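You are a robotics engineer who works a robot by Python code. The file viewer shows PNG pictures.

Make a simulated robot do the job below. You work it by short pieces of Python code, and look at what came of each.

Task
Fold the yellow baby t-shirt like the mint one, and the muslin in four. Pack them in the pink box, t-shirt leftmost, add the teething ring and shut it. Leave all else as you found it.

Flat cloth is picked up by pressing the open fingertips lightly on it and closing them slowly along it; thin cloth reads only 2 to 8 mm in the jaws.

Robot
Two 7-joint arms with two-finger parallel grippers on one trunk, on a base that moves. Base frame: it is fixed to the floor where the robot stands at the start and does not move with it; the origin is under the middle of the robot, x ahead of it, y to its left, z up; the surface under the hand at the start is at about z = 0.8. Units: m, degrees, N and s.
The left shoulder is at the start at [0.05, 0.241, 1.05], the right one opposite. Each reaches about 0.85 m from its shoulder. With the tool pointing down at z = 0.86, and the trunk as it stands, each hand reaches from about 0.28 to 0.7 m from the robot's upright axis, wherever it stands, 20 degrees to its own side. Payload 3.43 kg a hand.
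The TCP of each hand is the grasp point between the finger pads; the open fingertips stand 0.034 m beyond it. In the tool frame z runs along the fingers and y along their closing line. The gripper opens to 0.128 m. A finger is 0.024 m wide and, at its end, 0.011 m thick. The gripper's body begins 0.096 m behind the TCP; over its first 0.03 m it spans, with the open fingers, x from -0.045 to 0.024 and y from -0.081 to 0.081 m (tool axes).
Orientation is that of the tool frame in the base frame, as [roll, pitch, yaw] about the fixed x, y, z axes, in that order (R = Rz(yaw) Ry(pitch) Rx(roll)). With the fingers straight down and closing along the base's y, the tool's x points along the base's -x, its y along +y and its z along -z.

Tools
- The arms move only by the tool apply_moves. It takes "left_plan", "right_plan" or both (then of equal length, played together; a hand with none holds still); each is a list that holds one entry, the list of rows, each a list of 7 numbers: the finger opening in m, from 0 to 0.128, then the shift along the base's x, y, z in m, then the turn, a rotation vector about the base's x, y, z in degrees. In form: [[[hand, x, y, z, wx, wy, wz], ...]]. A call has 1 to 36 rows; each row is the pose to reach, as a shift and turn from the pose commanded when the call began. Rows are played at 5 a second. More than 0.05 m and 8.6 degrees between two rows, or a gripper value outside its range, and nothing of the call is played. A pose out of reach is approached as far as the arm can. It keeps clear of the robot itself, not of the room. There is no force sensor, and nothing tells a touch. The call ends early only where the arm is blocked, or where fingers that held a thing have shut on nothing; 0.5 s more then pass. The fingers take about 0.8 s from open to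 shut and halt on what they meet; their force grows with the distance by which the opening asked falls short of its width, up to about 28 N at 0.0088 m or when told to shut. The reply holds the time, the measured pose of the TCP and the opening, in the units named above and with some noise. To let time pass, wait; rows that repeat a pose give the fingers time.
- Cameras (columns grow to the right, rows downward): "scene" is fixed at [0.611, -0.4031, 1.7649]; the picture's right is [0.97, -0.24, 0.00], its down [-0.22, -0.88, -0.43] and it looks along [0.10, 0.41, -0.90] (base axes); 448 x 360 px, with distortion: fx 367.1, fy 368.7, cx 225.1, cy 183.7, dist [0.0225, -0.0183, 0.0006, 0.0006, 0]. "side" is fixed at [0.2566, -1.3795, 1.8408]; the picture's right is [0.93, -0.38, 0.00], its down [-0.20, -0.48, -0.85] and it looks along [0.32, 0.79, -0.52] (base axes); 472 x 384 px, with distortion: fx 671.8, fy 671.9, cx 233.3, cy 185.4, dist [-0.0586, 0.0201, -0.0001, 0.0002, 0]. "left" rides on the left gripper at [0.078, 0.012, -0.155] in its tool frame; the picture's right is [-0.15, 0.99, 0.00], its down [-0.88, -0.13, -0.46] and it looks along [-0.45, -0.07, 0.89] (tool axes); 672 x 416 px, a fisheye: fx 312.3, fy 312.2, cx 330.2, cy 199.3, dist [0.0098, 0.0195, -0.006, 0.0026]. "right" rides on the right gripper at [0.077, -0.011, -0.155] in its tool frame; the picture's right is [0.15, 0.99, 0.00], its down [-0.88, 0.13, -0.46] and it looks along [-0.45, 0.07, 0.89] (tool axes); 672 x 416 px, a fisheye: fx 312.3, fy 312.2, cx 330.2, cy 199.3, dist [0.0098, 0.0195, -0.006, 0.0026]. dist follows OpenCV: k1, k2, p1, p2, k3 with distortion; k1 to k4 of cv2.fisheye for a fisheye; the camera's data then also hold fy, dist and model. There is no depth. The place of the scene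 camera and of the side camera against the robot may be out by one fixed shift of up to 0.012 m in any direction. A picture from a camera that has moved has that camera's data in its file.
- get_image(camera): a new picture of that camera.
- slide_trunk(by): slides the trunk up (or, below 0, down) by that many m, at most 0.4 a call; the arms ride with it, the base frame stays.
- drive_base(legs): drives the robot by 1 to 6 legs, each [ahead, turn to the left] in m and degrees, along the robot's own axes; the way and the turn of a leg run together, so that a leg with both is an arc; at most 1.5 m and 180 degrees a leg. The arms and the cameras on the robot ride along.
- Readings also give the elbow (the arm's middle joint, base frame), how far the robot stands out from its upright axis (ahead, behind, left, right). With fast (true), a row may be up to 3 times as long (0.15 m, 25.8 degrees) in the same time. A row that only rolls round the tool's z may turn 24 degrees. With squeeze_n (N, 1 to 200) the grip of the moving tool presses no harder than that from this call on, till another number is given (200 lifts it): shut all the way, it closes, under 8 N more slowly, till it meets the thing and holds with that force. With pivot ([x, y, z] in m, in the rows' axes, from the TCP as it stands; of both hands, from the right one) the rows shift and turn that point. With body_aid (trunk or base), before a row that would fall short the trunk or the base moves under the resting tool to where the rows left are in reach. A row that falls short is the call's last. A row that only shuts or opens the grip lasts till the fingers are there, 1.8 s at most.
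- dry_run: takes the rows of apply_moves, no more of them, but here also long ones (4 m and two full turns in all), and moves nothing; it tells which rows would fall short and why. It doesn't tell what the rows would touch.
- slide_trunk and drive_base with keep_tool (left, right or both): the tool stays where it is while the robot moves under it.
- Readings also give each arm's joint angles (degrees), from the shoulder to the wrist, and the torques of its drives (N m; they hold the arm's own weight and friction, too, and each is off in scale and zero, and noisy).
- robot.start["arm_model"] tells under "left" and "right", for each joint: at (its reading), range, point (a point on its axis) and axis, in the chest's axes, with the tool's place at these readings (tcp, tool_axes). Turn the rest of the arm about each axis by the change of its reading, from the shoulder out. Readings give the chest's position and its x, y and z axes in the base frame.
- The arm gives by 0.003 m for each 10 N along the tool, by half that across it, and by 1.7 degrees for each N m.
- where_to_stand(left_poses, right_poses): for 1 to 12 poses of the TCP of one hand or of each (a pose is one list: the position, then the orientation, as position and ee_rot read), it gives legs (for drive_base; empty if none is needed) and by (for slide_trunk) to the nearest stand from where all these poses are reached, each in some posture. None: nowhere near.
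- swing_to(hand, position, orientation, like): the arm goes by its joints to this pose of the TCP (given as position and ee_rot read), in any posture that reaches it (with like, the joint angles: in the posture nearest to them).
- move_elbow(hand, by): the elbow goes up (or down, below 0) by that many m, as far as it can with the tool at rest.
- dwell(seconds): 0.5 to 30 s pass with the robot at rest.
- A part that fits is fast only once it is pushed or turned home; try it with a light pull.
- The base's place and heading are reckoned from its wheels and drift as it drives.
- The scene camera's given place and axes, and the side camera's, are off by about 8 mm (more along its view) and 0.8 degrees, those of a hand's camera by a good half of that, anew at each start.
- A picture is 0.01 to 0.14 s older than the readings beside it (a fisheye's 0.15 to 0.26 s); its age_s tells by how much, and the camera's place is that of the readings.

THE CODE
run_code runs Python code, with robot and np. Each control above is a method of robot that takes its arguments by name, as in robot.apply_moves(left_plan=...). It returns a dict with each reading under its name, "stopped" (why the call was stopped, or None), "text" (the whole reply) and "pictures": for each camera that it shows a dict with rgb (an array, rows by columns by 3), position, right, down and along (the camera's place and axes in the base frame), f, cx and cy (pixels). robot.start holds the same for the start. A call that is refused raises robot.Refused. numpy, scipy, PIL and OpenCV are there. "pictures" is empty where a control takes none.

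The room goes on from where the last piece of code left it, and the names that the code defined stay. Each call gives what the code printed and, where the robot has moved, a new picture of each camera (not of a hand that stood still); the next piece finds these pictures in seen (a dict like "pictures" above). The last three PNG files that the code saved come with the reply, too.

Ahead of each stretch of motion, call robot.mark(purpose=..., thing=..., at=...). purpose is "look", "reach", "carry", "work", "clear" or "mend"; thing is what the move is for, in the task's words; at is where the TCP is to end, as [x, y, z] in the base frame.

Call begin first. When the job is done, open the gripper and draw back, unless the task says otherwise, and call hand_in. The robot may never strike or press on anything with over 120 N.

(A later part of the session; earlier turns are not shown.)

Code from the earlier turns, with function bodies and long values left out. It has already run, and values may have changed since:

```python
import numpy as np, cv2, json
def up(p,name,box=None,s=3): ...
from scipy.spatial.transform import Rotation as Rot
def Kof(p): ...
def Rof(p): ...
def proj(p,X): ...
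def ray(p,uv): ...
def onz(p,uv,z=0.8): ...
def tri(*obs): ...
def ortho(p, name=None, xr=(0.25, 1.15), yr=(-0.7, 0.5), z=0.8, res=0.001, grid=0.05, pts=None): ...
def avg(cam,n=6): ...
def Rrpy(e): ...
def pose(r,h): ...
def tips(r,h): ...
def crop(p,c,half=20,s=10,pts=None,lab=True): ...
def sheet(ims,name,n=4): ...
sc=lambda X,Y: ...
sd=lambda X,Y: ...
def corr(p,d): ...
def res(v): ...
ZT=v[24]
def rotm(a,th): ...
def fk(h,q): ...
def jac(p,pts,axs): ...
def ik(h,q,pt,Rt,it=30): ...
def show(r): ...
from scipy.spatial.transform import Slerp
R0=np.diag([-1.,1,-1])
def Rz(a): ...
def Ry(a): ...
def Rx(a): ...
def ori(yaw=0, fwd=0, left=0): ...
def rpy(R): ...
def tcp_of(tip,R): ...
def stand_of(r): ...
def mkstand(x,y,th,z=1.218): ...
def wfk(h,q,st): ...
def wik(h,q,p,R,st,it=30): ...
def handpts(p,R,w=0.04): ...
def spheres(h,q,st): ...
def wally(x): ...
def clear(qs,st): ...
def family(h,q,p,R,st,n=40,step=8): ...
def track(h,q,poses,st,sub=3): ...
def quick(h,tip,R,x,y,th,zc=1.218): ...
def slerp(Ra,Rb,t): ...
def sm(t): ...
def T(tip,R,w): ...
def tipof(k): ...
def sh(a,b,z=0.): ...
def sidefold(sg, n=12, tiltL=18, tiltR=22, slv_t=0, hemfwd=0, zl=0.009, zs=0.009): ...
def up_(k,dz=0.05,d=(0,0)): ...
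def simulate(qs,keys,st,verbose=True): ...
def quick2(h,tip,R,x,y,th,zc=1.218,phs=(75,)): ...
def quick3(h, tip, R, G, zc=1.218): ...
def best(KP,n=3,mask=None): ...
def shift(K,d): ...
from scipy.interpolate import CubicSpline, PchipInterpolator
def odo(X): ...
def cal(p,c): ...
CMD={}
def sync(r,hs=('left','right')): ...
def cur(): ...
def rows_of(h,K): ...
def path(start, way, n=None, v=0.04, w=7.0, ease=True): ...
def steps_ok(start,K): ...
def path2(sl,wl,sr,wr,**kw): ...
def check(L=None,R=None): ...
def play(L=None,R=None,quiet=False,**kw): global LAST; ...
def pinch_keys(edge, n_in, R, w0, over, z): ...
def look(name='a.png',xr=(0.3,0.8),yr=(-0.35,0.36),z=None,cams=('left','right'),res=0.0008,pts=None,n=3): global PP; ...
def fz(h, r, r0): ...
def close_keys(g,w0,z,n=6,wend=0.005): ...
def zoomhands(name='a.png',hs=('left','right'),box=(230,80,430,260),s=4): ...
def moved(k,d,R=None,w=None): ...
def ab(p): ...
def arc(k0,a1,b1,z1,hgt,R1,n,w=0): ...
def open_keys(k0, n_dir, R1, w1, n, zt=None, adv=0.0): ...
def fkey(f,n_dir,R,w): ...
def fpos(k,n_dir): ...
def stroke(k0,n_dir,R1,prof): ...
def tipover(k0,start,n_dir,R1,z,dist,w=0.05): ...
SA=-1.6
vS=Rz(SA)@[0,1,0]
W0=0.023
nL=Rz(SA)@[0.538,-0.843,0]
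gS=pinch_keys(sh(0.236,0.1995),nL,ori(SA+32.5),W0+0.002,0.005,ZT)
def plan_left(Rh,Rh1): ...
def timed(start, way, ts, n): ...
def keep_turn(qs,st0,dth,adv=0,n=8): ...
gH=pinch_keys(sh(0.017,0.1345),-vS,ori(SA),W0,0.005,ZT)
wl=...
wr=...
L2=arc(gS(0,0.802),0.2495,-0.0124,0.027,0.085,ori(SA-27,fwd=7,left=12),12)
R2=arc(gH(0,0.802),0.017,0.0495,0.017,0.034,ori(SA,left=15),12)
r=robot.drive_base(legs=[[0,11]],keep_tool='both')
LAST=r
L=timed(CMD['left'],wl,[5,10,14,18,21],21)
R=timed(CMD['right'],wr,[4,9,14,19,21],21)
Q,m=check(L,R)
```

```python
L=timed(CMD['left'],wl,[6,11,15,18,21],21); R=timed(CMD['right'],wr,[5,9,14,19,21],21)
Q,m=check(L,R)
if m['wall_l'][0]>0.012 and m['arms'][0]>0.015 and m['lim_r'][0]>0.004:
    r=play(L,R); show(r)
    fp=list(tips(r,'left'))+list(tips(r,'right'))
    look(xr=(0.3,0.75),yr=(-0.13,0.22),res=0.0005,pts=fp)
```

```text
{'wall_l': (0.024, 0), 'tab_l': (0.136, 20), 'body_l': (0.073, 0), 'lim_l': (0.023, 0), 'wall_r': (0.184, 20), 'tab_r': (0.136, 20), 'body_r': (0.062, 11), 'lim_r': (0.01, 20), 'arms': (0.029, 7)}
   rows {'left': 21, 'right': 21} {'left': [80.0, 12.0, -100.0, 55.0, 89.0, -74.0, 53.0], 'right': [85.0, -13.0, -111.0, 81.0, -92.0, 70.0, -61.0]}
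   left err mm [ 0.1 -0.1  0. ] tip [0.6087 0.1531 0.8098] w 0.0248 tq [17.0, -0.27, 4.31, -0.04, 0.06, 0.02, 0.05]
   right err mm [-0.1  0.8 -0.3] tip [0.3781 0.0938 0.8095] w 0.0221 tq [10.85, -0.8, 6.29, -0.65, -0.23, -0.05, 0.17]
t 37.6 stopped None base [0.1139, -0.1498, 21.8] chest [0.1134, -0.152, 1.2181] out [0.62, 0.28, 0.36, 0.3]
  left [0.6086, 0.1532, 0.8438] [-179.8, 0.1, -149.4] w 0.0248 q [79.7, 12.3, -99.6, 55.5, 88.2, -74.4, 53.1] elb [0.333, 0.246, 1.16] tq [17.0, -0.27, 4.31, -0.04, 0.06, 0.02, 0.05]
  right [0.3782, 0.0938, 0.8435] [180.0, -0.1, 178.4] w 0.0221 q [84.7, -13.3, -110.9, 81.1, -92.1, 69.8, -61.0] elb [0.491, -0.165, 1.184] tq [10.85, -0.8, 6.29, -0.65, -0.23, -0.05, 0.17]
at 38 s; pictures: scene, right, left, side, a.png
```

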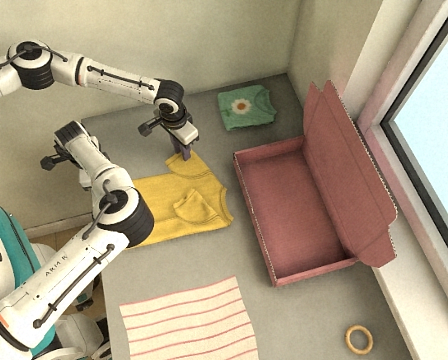

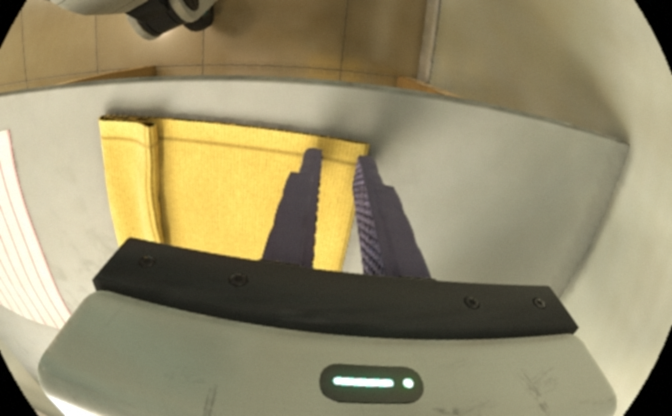

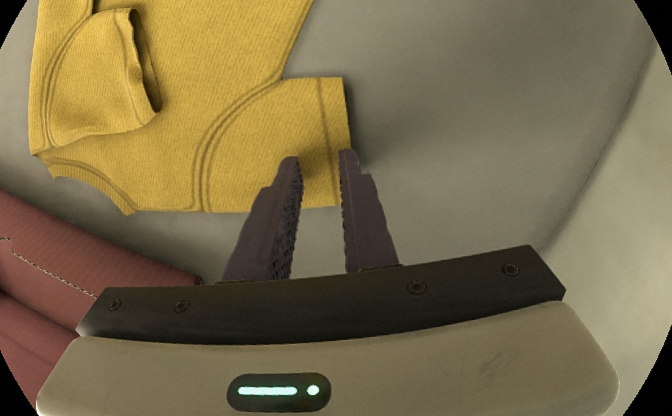

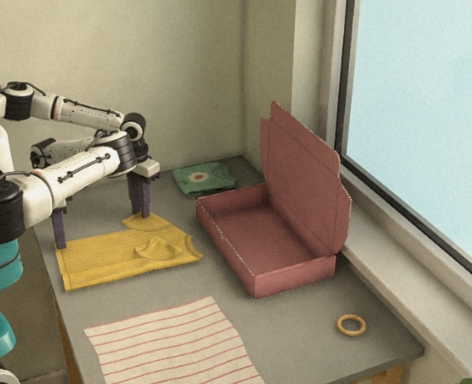

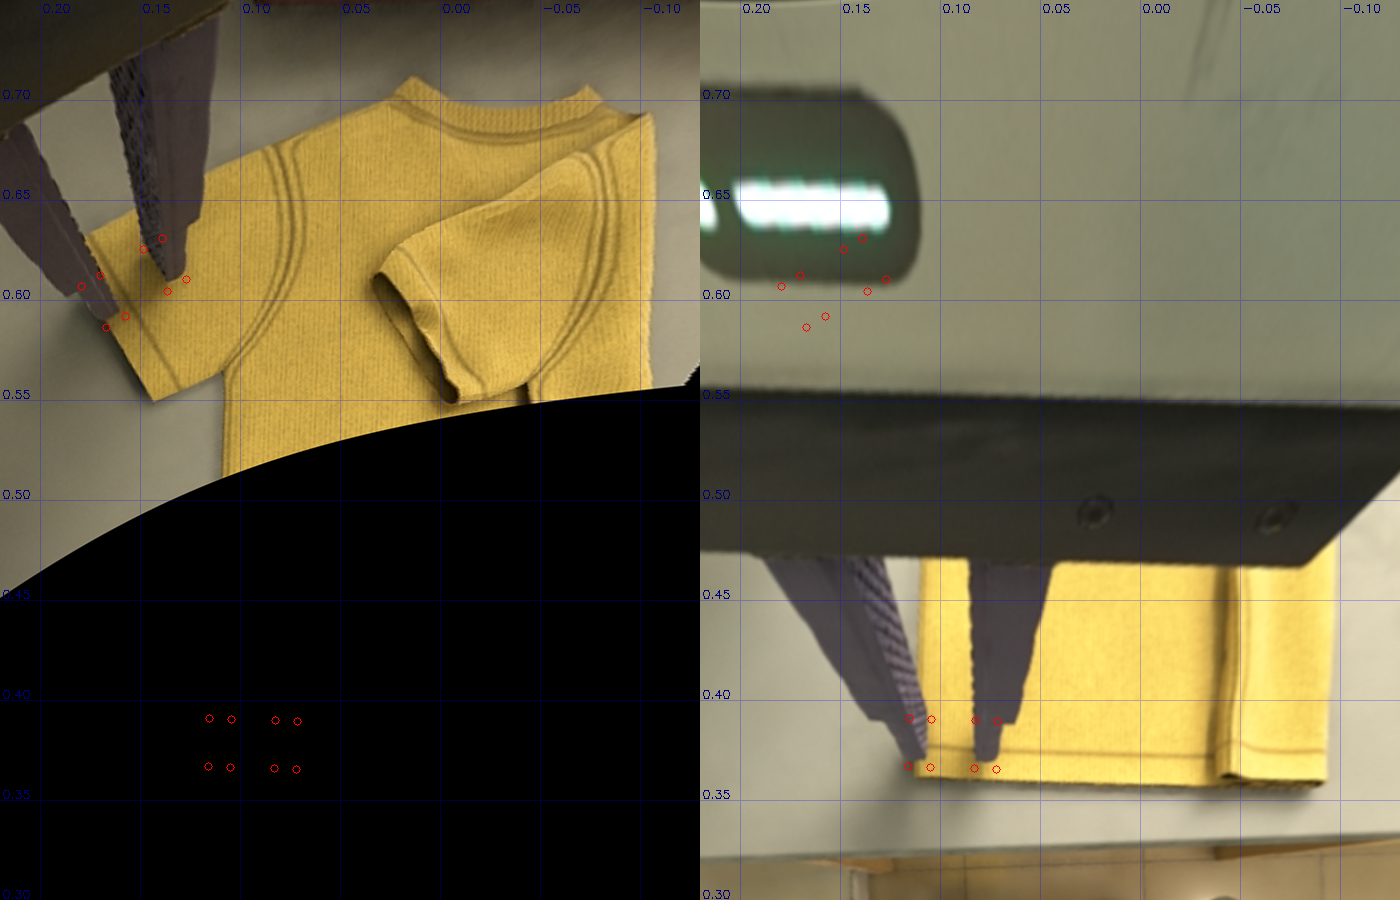

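```python
SO=np.array([0.359,-0.022,0]); SA=-1.5; vS=Rz(SA)@[0,1,0]; uS=Rz(SA)@[1,0,0]
gS=pinch_keys(sh(0.235,0.1995),nL,ori(SA+32.5),W0+0.002,0.005,ZT); gH=pinch_keys(sh(0.017,0.1345),-vS,ori(SA),W0,0.005,ZT)
L=[gS(W0+0.002,0.804),gS(W0+0.002,0.8002),gS(W0+0.002,0.8002)]+close_keys(gS,W0+0.002,0.8002,4)
R=[gH(W0,0.804),gH(W0,0.8002),gH(W0,0.8002)]+close_keys(gH,W0,0.8002,4)
r=play(L,R); zoomhands()
```

```text
left err mm [-0.4  1.   2.2] tip [0.613  0.1486 0.8024] w 0.0038 tq [14.4, -1.45, 3.83, 0.09, 0.26, 0.29, 0.04]
   right err mm [-0.2  1.3  1.9] tip [0.3785 0.0879 0.8021] w 0.0014 tq [10.14, -0.23, 4.5, -0.66, -0.06, 0.34, 0.11]
at 40 s; pictures: scene, right, left, side, a.png
```

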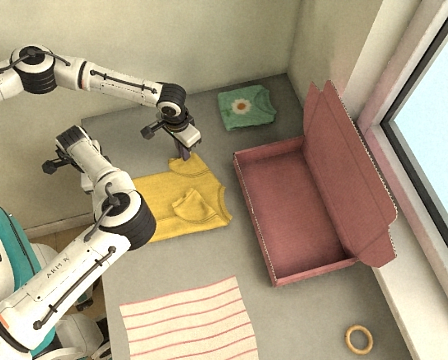

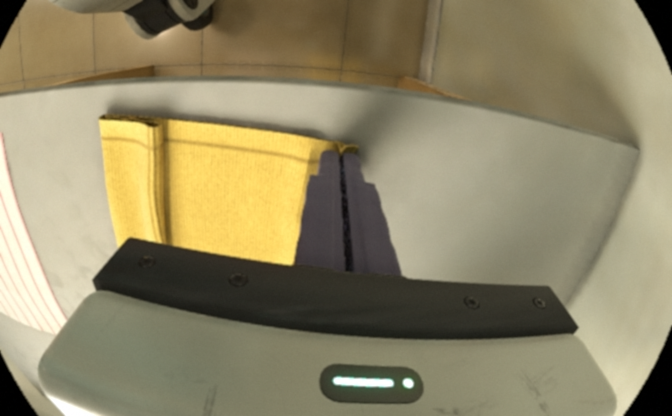

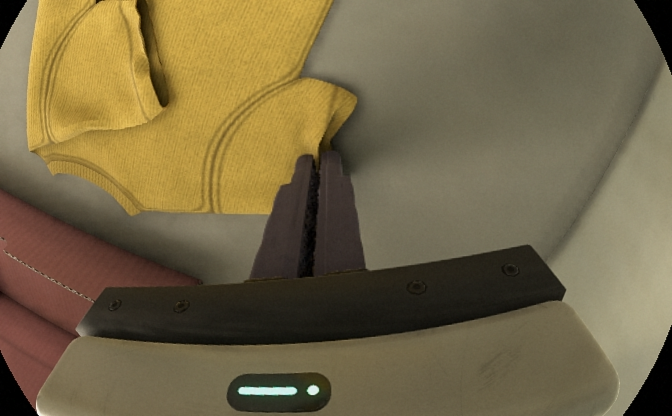

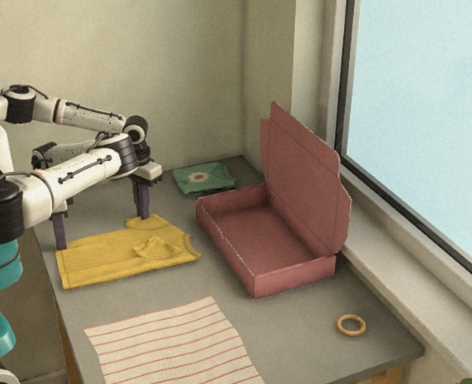

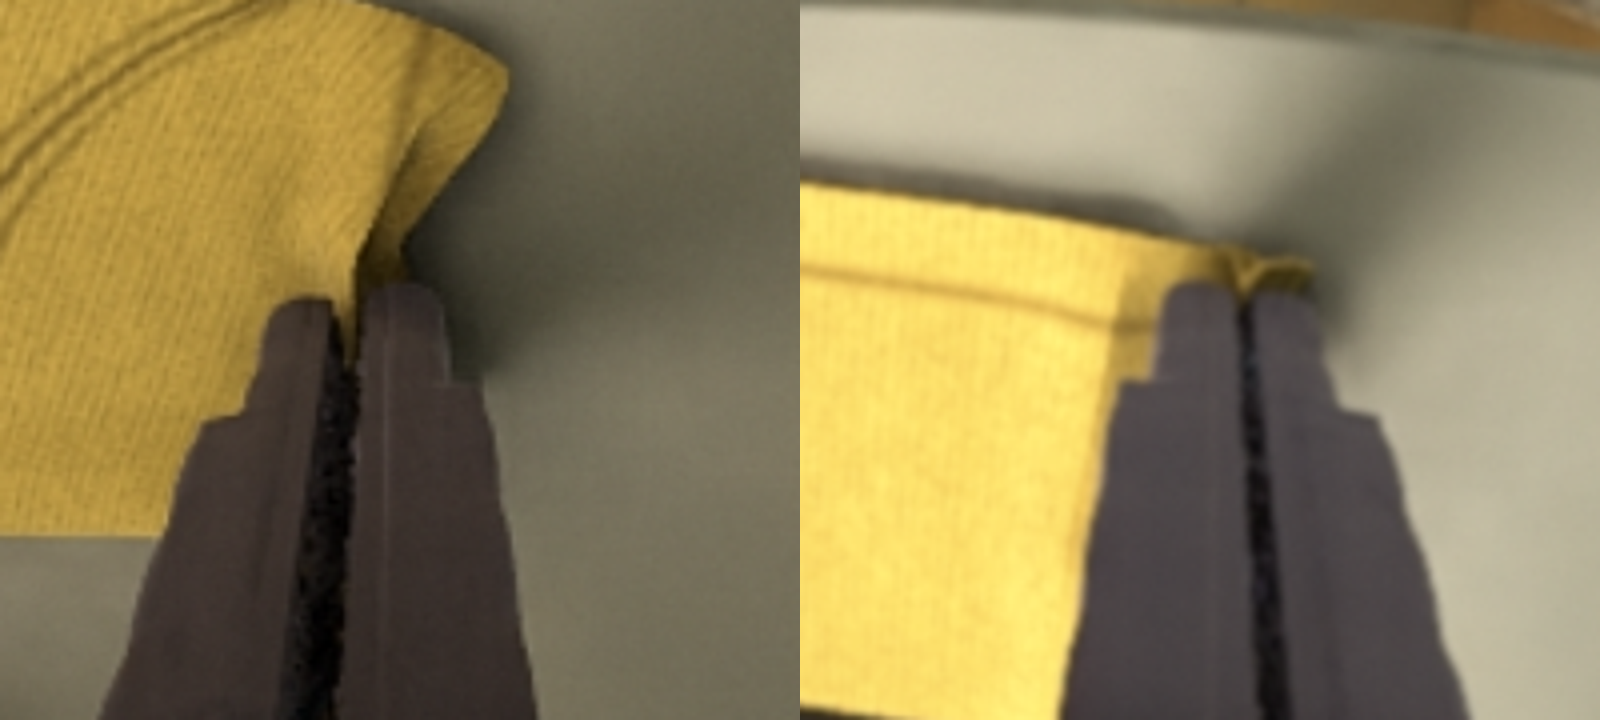

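```python
SO=SO+[0,0.002,0]
L2=arc(CMD['left'],0.2495,-0.012,0.028,0.085,ori(SA-27,fwd=7,left=12),13); R2=arc(CMD['right'],0.017,0.050,0.018,0.036,ori(SA,left=15),13)
check(L2,R2)
robot.mark(purpose='work',thing='yellow baby t-shirt',at=L2[-1][0].round(3).tolist())
r=play(L2[:5],R2[:5]); zoomhands(box=(200,50,460,260),s=3)
```

```text
{'wall_l': (0.063, 0), 'tab_l': (0.135, 12), 'body_l': (0.12, 12), 'lim_l': (0.009, 12), 'wall_r': (0.193, 0), 'tab_r': (0.122, 12), 'body_r': (0.073, 12), 'lim_r': (0.011, 0), 'arms': (0.024, 12)}
   rows {'left': 13, 'right': 13} {'left': [83.0, -14.0, -107.0, 58.0, 79.0, -78.0, 25.0], 'right': [87.0, 7.0, -115.0, 113.0, -115.0, 57.0, -42.0]}
   left err mm [-0.   0.1 -0.1] tip [0.6115 0.0879 0.8736] w 0.0038 tq [16.78, -0.25, 4.7, -0.57, 0.1, 0.02, 0.01]
   right err mm [-0.1  0.3  0.3] tip [0.3782 0.0683 0.8296] w 0.0014 tq [10.48, -0.85, 6.74, -1.1, -0.11, -0.03, 0.05]
at 42 s; pictures: scene, right, left, side, a.png
```

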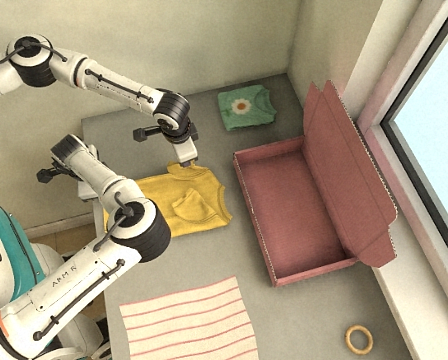

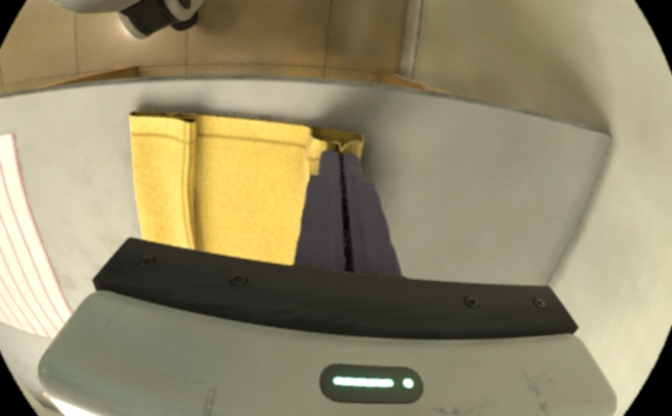

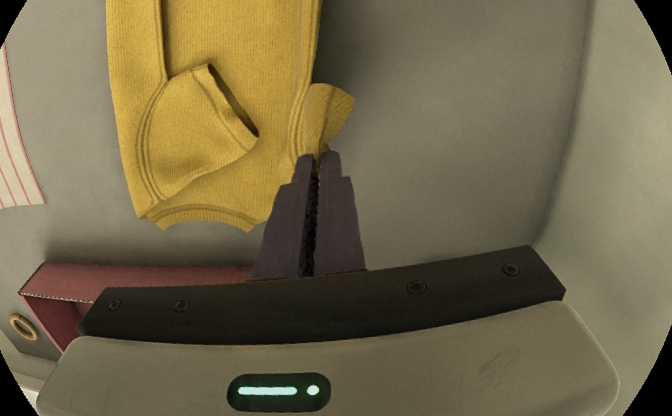

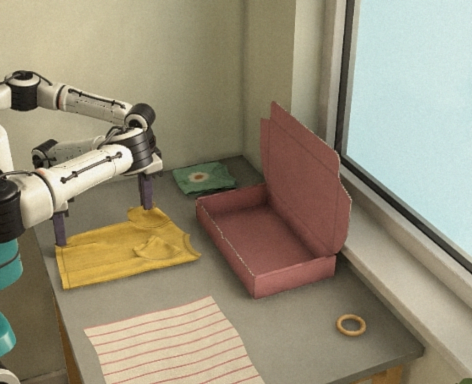

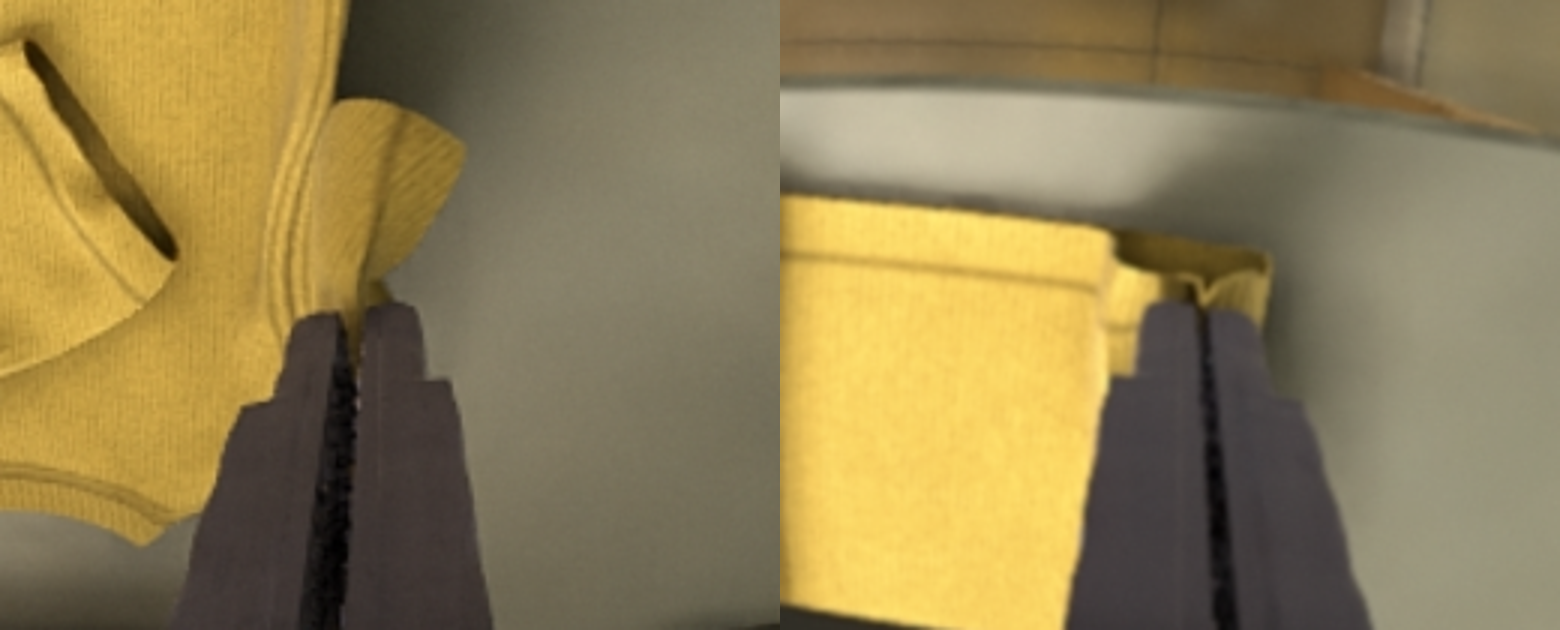

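```python
L=L2[5:]
R=path(CMD['right'],[T(sh(0.017,0.066,0.038),ori(SA,left=8),0),T(sh(0.017,0.04,0.034),ori(SA,left=13),0),T(sh(0.017,0.025,0.019),ori(SA,left=15),0)],n=8)
check(L,R); r=play(L,R)
look(xr=(0.3,0.8),yr=(-0.24,0.26),res=0.0008,cams=('left','right','scene','side'),z=ZT+0.007)
zoomhands('b.png',box=(200,50,460,260),s=3)
```

```text
{'wall_l': (0.097, 0), 'tab_l': (0.135, 7), 'body_l': (0.12, 7), 'lim_l': (0.009, 7), 'wall_r': (0.23, 0), 'tab_r': (0.123, 7), 'body_r': (0.062, 7), 'lim_r': (0.02, 0), 'arms': (0.039, 7)}
   rows {'left': 8, 'right': 8} {'left': [83.0, -14.0, -107.0, 58.0, 79.0, -78.0, 25.0], 'right': [87.0, 11.0, -117.0, 118.0, -118.0, 57.0, -40.0]}
   left err mm [-0.1 -0.5 -0.1] tip [ 0.608  -0.039   0.8257] w 0.0036 tq [15.37, -1.31, 4.35, -0.54, -0.21, -0.04, 0.02]
   right err mm [ 0.1 -0.3  0.1] tip [0.3767 0.0041 0.8168] w 0.0013 tq [10.2, -0.51, 6.23, 0.24, -0.27, -0.05, 0.08]
at 44 s; pictures: scene, right, left, side, a.png, b.png
```

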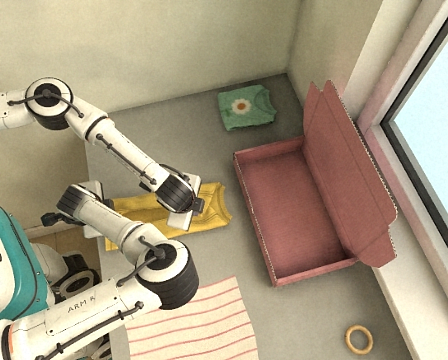

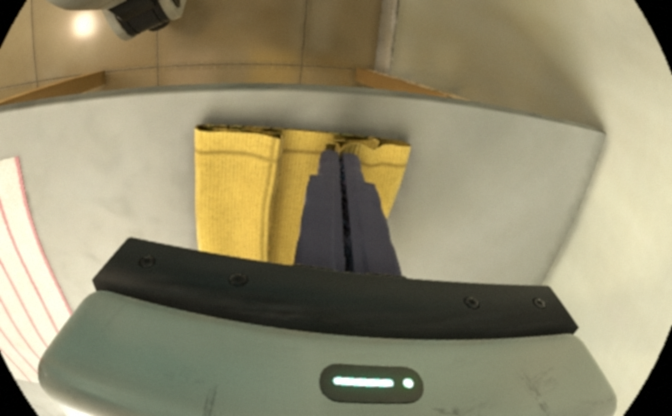

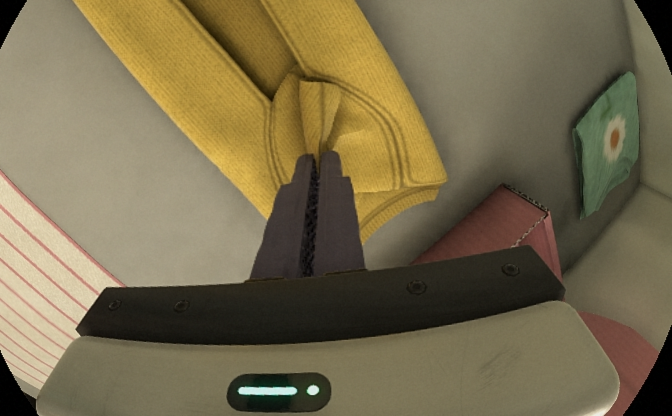

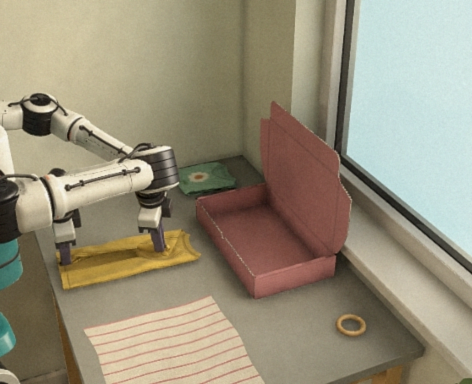

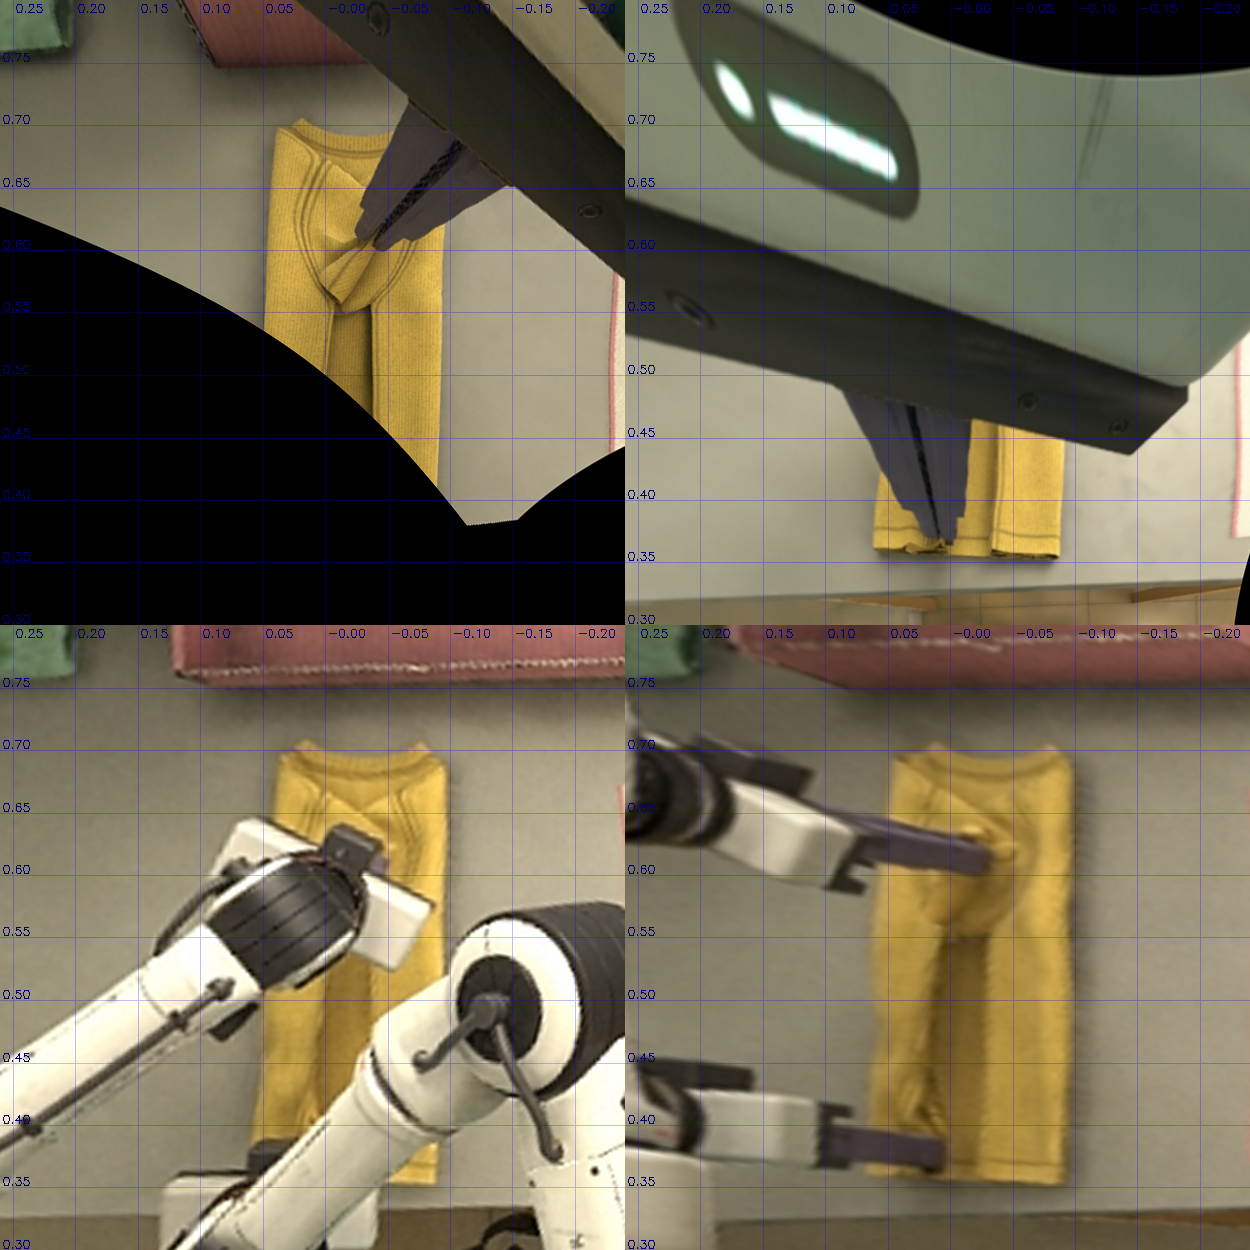

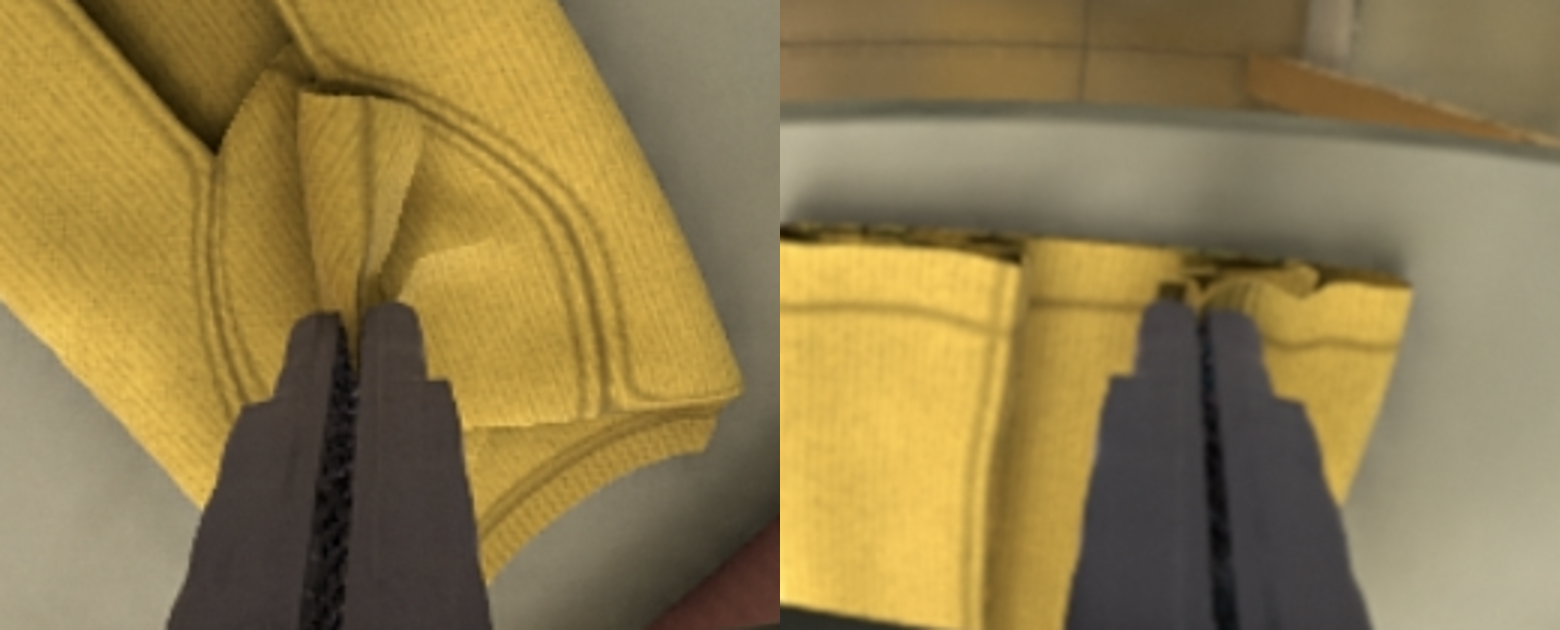

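```python
nL1=Rz(SA-27)@[0,-1,0]; cuffdir=Rz(SA-27)@[-1,0,0]
L=open_keys(CMD['left'],nL1,ori(SA-27,fwd=2,left=3),0.028,3,0.8275,0.003)
R=open_keys(CMD['right'],-vS,ori(SA,left=5),0.022,3,0.8185,0.002)
f=fpos(L[-1],nL1); L+=[fkey(f+nL1*d+cuffdir*c+[0,0,z],nL1,ori(SA-27),0.028) for d,c,z in[(0.01,0.004,0),(0.022,0.012,-0.001),(0.034,0.02,-0.001),(0.043,0.024,0.005),(0.045,0.024,0.025)]]
f=fpos(R[-1],-vS); R+=[fkey(f-vS*d+[0,0,z],-vS,ori(SA),0.022) for d,z in[(0.006,0),(0.014,0),(0.02,0.003),(0.024,0.014),(0.025,0.03)]]
check(L,R)
robot.mark(purpose='clear',thing='yellow baby t-shirt',at=L[-1][0].round(3).tolist())
r=play(L,R)
look(xr=(0.3,0.8),yr=(-0.24,0.26),res=0.0008,cams=('left','right','scene','side'),z=ZT+0.007)
zoomhands('b.png',box=(200,30,500,260),s=3)
up(avg('side',10),'c.png',box=(40,195,210,305),s=8)
```

```text
{'wall_l': (0.151, 7), 'tab_l': (0.141, 0), 'body_l': (0.122, 0), 'lim_l': (0.01, 0), 'wall_r': (0.289, 3), 'tab_r': (0.13, 0), 'body_r': (0.065, 0), 'lim_r': (0.025, 3), 'arms': (0.022, 6)}
   rows {'left': 8, 'right': 8} {'left': [83.0, -7.0, -100.0, 69.0, 87.0, -79.0, 26.0], 'right': [93.0, 6.0, -112.0, 114.0, -96.0, 69.0, -48.0]}
   left err mm [-0.2  0.4 -0.2] tip [ 0.5584 -0.0791  0.8523] w 0.0275 tq [14.16, -1.78, 5.25, -0.55, 0.14, -0.15, 0.01]
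   right err mm [ 0.1 -0.4  0.6] tip [ 0.3757 -0.0312  0.8491] w 0.0223 tq [10.45, 0.59, 6.21, -0.55, -0.07, 0.16, 0.13]
at 46 s; pictures: scene, right, left, side, a.png, b.png, c.png
```

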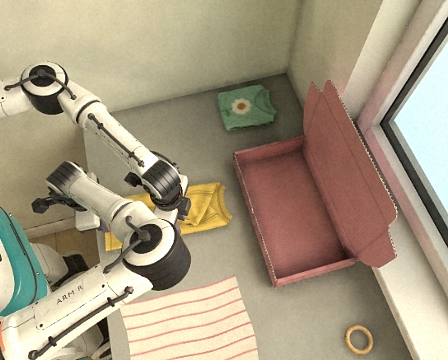

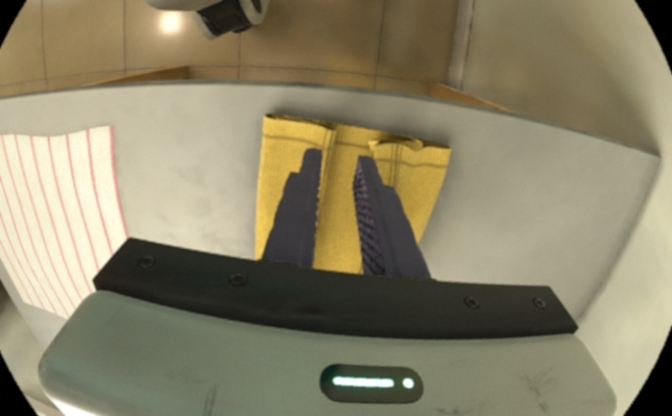

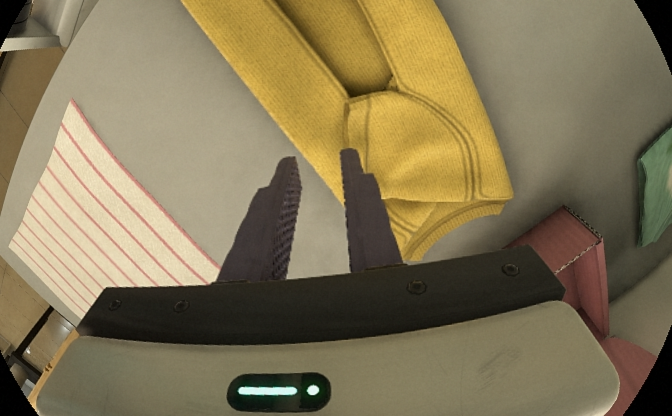

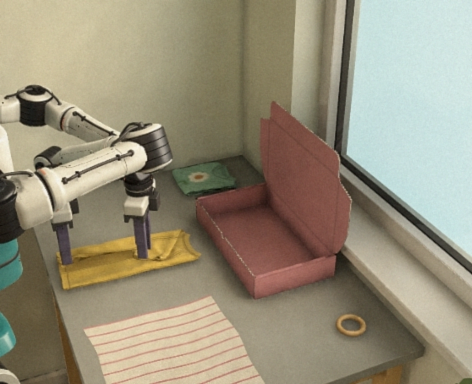

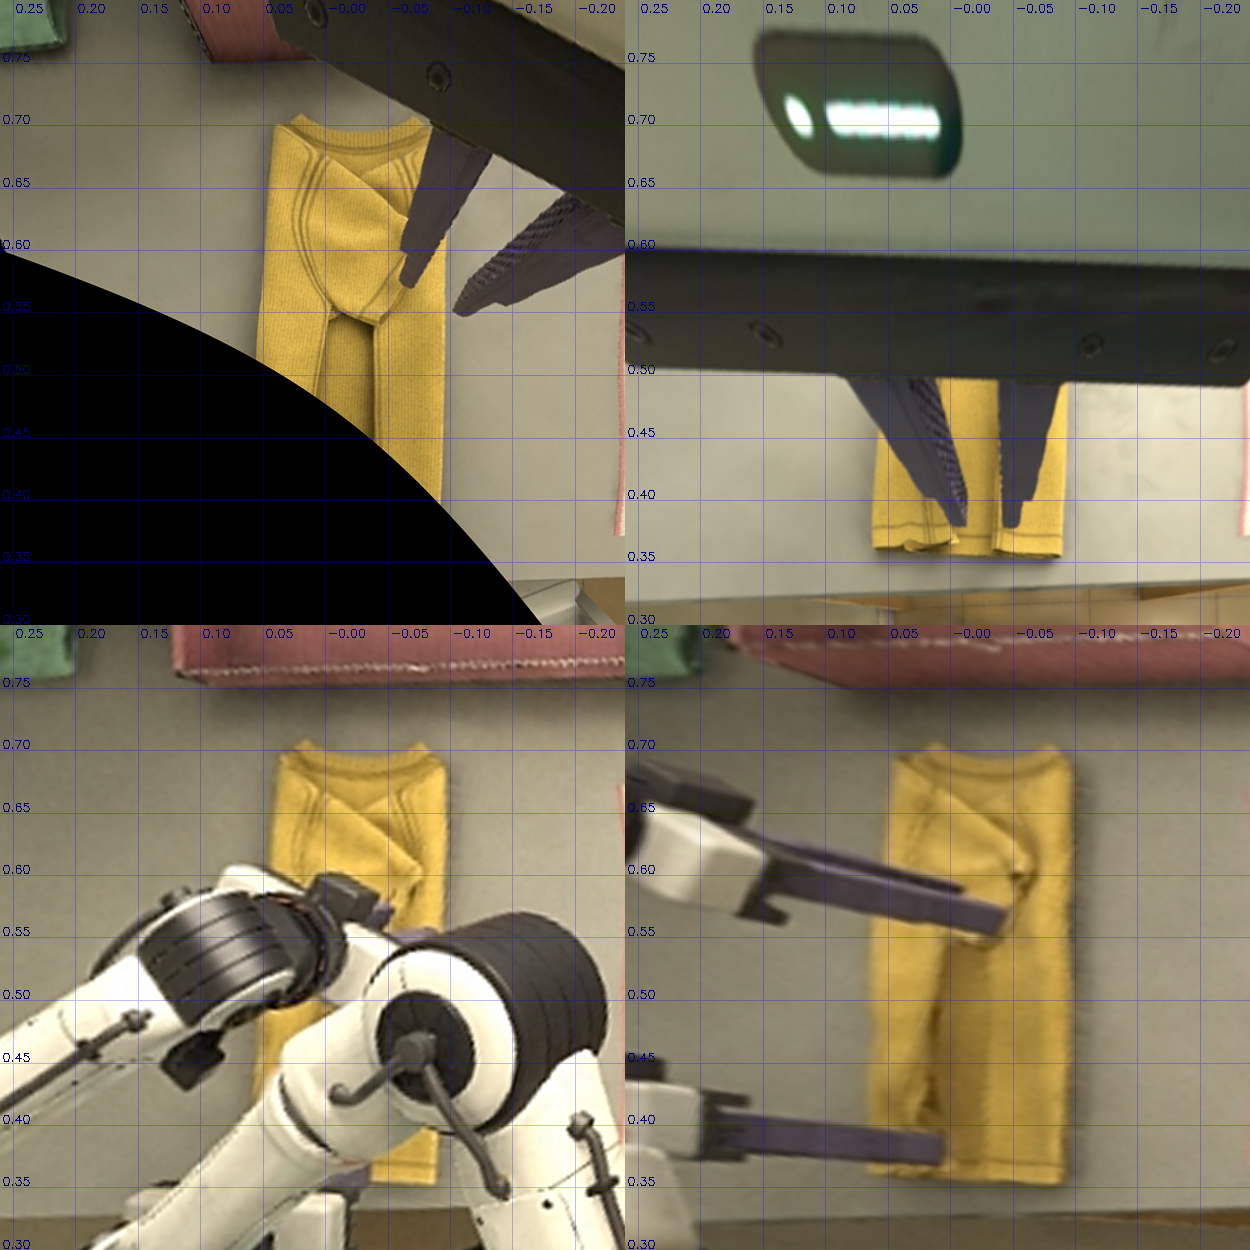

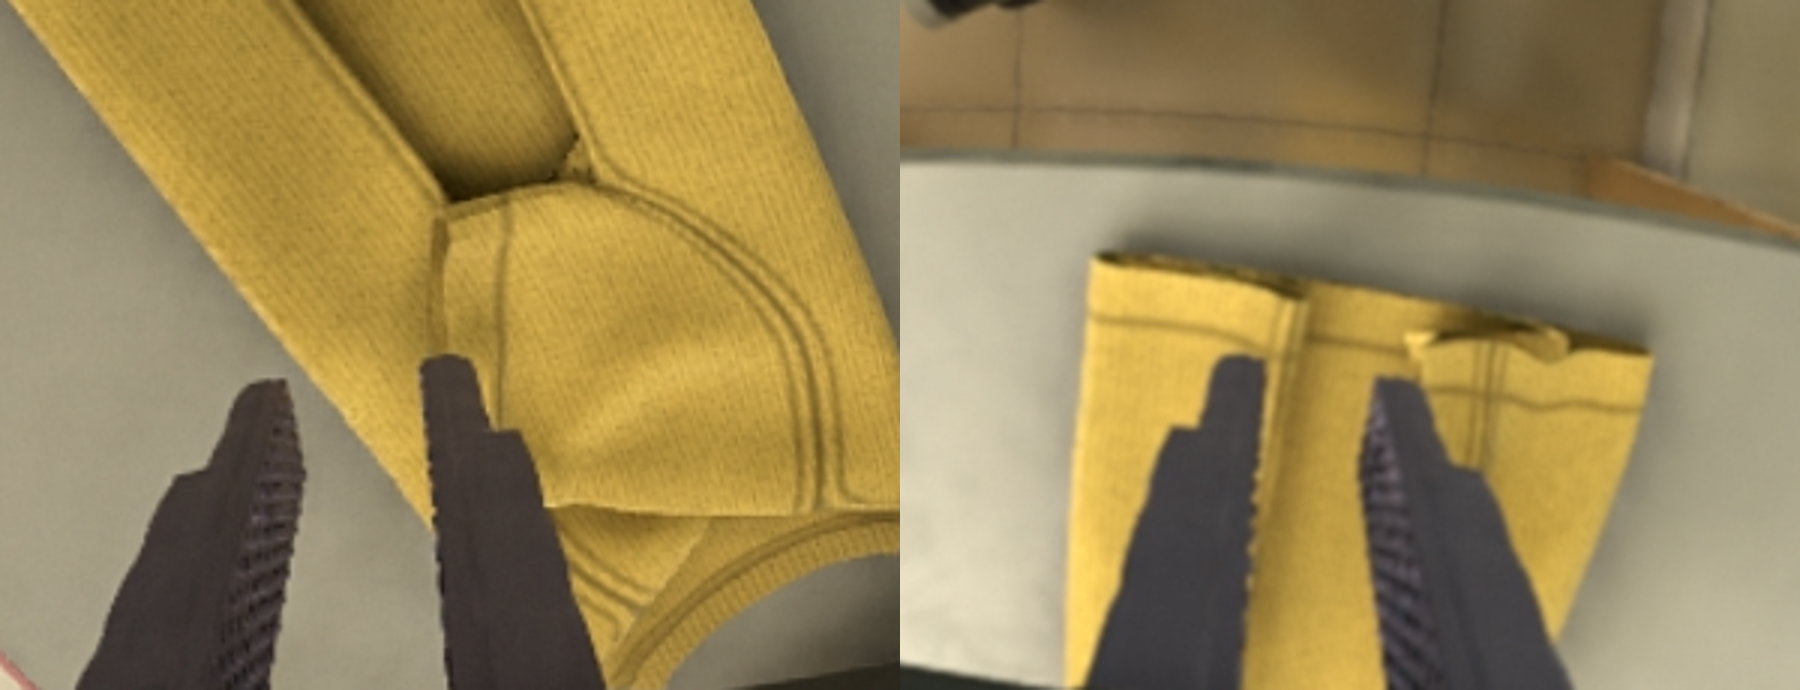

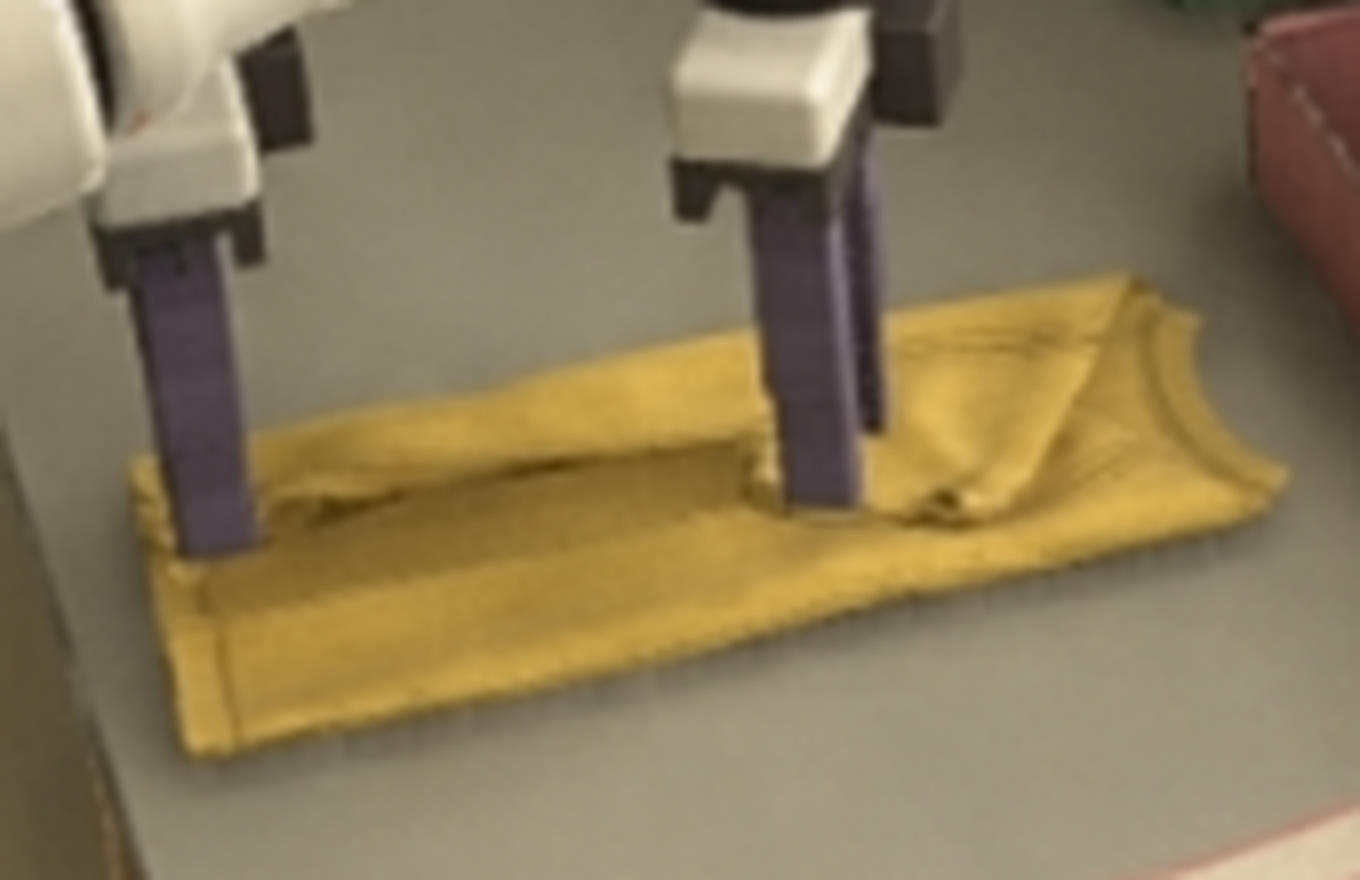

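```python
SO=np.array([0.358,-0.0135,0]); SA=-2.0; vS=Rz(SA)@[0,1,0]; uS=Rz(SA)@[1,0,0]
def rolled(yaw,left=0,fwd=0): return Rz(SA)@Ry(-fwd)@Rx(left)@Rz(yaw)@R0
W3=0.034
RL3=rolled(-90,-6); RR3=rolled(-90,19)
gL=pinch_keys(sh(0,0.046),uS,RL3,W3,0.008,ZT); gR=pinch_keys(sh(0,-0.056),uS,RR3,W3,0.008,ZT)
def third(kL,kR,n=16,a1=0.29):
    return arc(kL,a1,0.044,0.036,0.125,rolled(-90,-6,0),n),arc(kR,a1,-0.054,0.04,0.125,rolled(-90,19,0),n)
def elbow_to(h,q,st,dz):
    p,R,pts=wfk(h,q,st); z0=pts[3][2]
    for k in range(60):
        pp,RR,pts,axs=fk(h,q); nn=np.linalg.svd(jac(pp,pts,axs))[2][-1]; e0=pts[3][2]
        if (fk(h,q+nn)[2][3][2]-e0)*dz<0: nn=-nn
        q,_=wik(h,q+nn*2,p,R,st)
        if abs(wfk(h,q,st)[2][3][2]-z0)>=abs(dz): break
    return q
wl=[T([0.52,0.0,0.865],ori(-55),W3),T([0.43,0.035,0.855],rolled(-85,-5),W3),gL(W3,0.835),gL(W3,0.818)]
wr=[T([0.385,-0.11,0.86],ori(-35,left=12),W3),T([0.385,-0.10,0.855],rolled(-80,19),W3),gR(W3,0.836),gR(W3,0.822)]
L=timed(CMD['left'],wl,[6,11,13,14],14); R=timed(CMD['right'],wr,[5,11,13,14],14); print(steps_ok(CMD['left'],L),steps_ok(CMD['right'],R))
L2,R2=third(gL(0,0.806),gR(0,0.81))
for dth,adv,dz in [(-10,0,0.04),(-10,0,0.06),(-10,0,0.08),(-8,0.01,0.07),(-10,0,-0.12),(-10,0,-0.15)]:
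    qs,st=keep_turn(cur(),stand_of(LAST),dth,adv); qs['left']=elbow_to('left',qs['left'],st,dz); print(dth,adv,dz,qs['left'].round(0),qs['right'].round(0))
    Q,m=simulate(qs,{'left':L+L2,'right':R+R2},st); print('     ',Q['left'][13].round(0),Q['left'][-1].round(0),Q['right'][13].round(0),Q['right'][-1].round(0))
```

```text
True True
-10 0 0.04 [  93.    5. -112.   82.   97.  -69.   35.] [  93.   -3. -111.  107.  -94.   69.  -57.]
   {'wall_l': (-0.023, 12), 'tab_l': (0.142, 13), 'body_l': (0.109, 13), 'lim_l': (0.015, 12), 'wall_r': (0.335, 0), 'tab_r': (0.136, 13), 'body_r': (0.055, 10), 'lim_r': (0.01, 10), 'arms': (0.018, 4)}
      [  94.   38. -123.  128.   73.  -58.  -11.] [  87.   11. -110.   59.  104.  -68.  -59.] [  75.   23. -108.  127. -126.   64.   35.] [ 79.  24. -97.  79. -90.  59. -23.]
-10 0 0.06 [  97.    3. -118.   82.  102.  -64.   34.] [  93.   -3. -111.  107.  -94.   69.  -57.]
   {'wall_l': (-0.012, 12), 'tab_l': (0.142, 13), 'body_l': (0.109, 13), 'lim_l': (0.015, 12), 'wall_r': (0.335, 0), 'tab_r': (0.136, 13), 'body_r': (0.055, 10), 'lim_r': (0.01, 10), 'arms': (0.018, 4)}
      [  99.   35. -129.  128.   75.  -53.  -10.] [  89.   10. -115.   59.  108.  -66.  -60.] [  75.   23. -108.  127. -126.   64.   35.] [ 79.  24. -97.  79. -90.  59. -23.]
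-10 0 0.08 [ 101.    1. -123.   82.  108.  -60.   33.] [  93.   -3. -111.  107.  -94.   69.  -57.]
   {'wall_l': (0.002, 12), 'tab_l': (0.142, 13), 'body_l': (0.109, 13), 'lim_l': (0.012, 13), 'wall_r': (0.335, 0), 'tab_r': (0.136, 13), 'body_r': (0.055, 10), 'lim_r': (0.01, 10), 'arms': (0.018, 4)}
      [ 104.   31. -135.  128.   76.  -48.   -8.] [  91.    9. -119.   59.  113.  -64.  -60.] [  75.   23. -108.  127. -126.   64.   35.] [ 79.  24. -97.  79. -90.  59. -23.]
-8 0.01 0.07 [  99.   -0. -120.   82.  105.  -62.   34.] [  93.   -1. -111.  110.  -95.   69.  -53.]
   {'wall_l': (-0.007, 12), 'tab_l': (0.142, 13), 'body_l': (0.101, 13), 'lim_l': (0.015, 12), 'wall_r': (0.335, 0), 'tab_r': (0.136, 13), 'body_r': (0.043, 10), 'lim_r': (0.007, 10), 'arms': (0.018, 4)}
      [ 101.   31. -131.  128.   75.  -51.   -8.] [  90.    7. -116.   59.  110.  -65.  -59.] [  74.   25. -108.  130. -129.   66.   39.] [ 80.  29. -98.  84. -92.  59. -20.]
-10 0 -0.12 [  59.    4.  -67.   82.   55. -103.   27.] [  93.   -3. -111.  107.  -94.   69.  -57.]
   {'wall_l': (-0.027, 12), 'tab_l': (0.142, 13), 'body_l': (0.109, 12), 'lim_l': (0.011, 4), 'wall_r': (0.335, 0), 'tab_r': (0.136, 13), 'body_r': (0.055, 10), 'lim_r': (0.01, 10), 'arms': (0.018, 4)}
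      [ 46.  43. -72. 128.  60. -92. -26.] [ 67.  11. -69.  59.  68. -88. -60.] [  75.   23. -108.  127. -126.   64.   35.] [ 79.  24. -97.  79. -90.  59. -23.]
-10 0 -0.15 [  52.    1.  -57.   82.   45. -109.   21.] [  93.   -3. -111.  107.  -94.   69.  -57.]
   {'wall_l': (-0.01, 12), 'tab_l': (0.142, 13), 'body_l': (0.109, 12), 'lim_l': (0.004, 5), 'wall_r': (0.335, 0), 'tab_r': (0.136, 13), 'body_r': (0.055, 10), 'lim_r': (0.01, 10), 'arms': (0.018, 4)}
      [ 36.  40. -61. 128.  56. -99. -31.] [ 63.   9. -60.  59.  60. -92. -62.] [  75.   23. -108.  127. -126.   64.   35.] [ 79.  24. -97.  79. -90.  59. -23.]
at 46 s; pictures: none, as the robot has not moved
```

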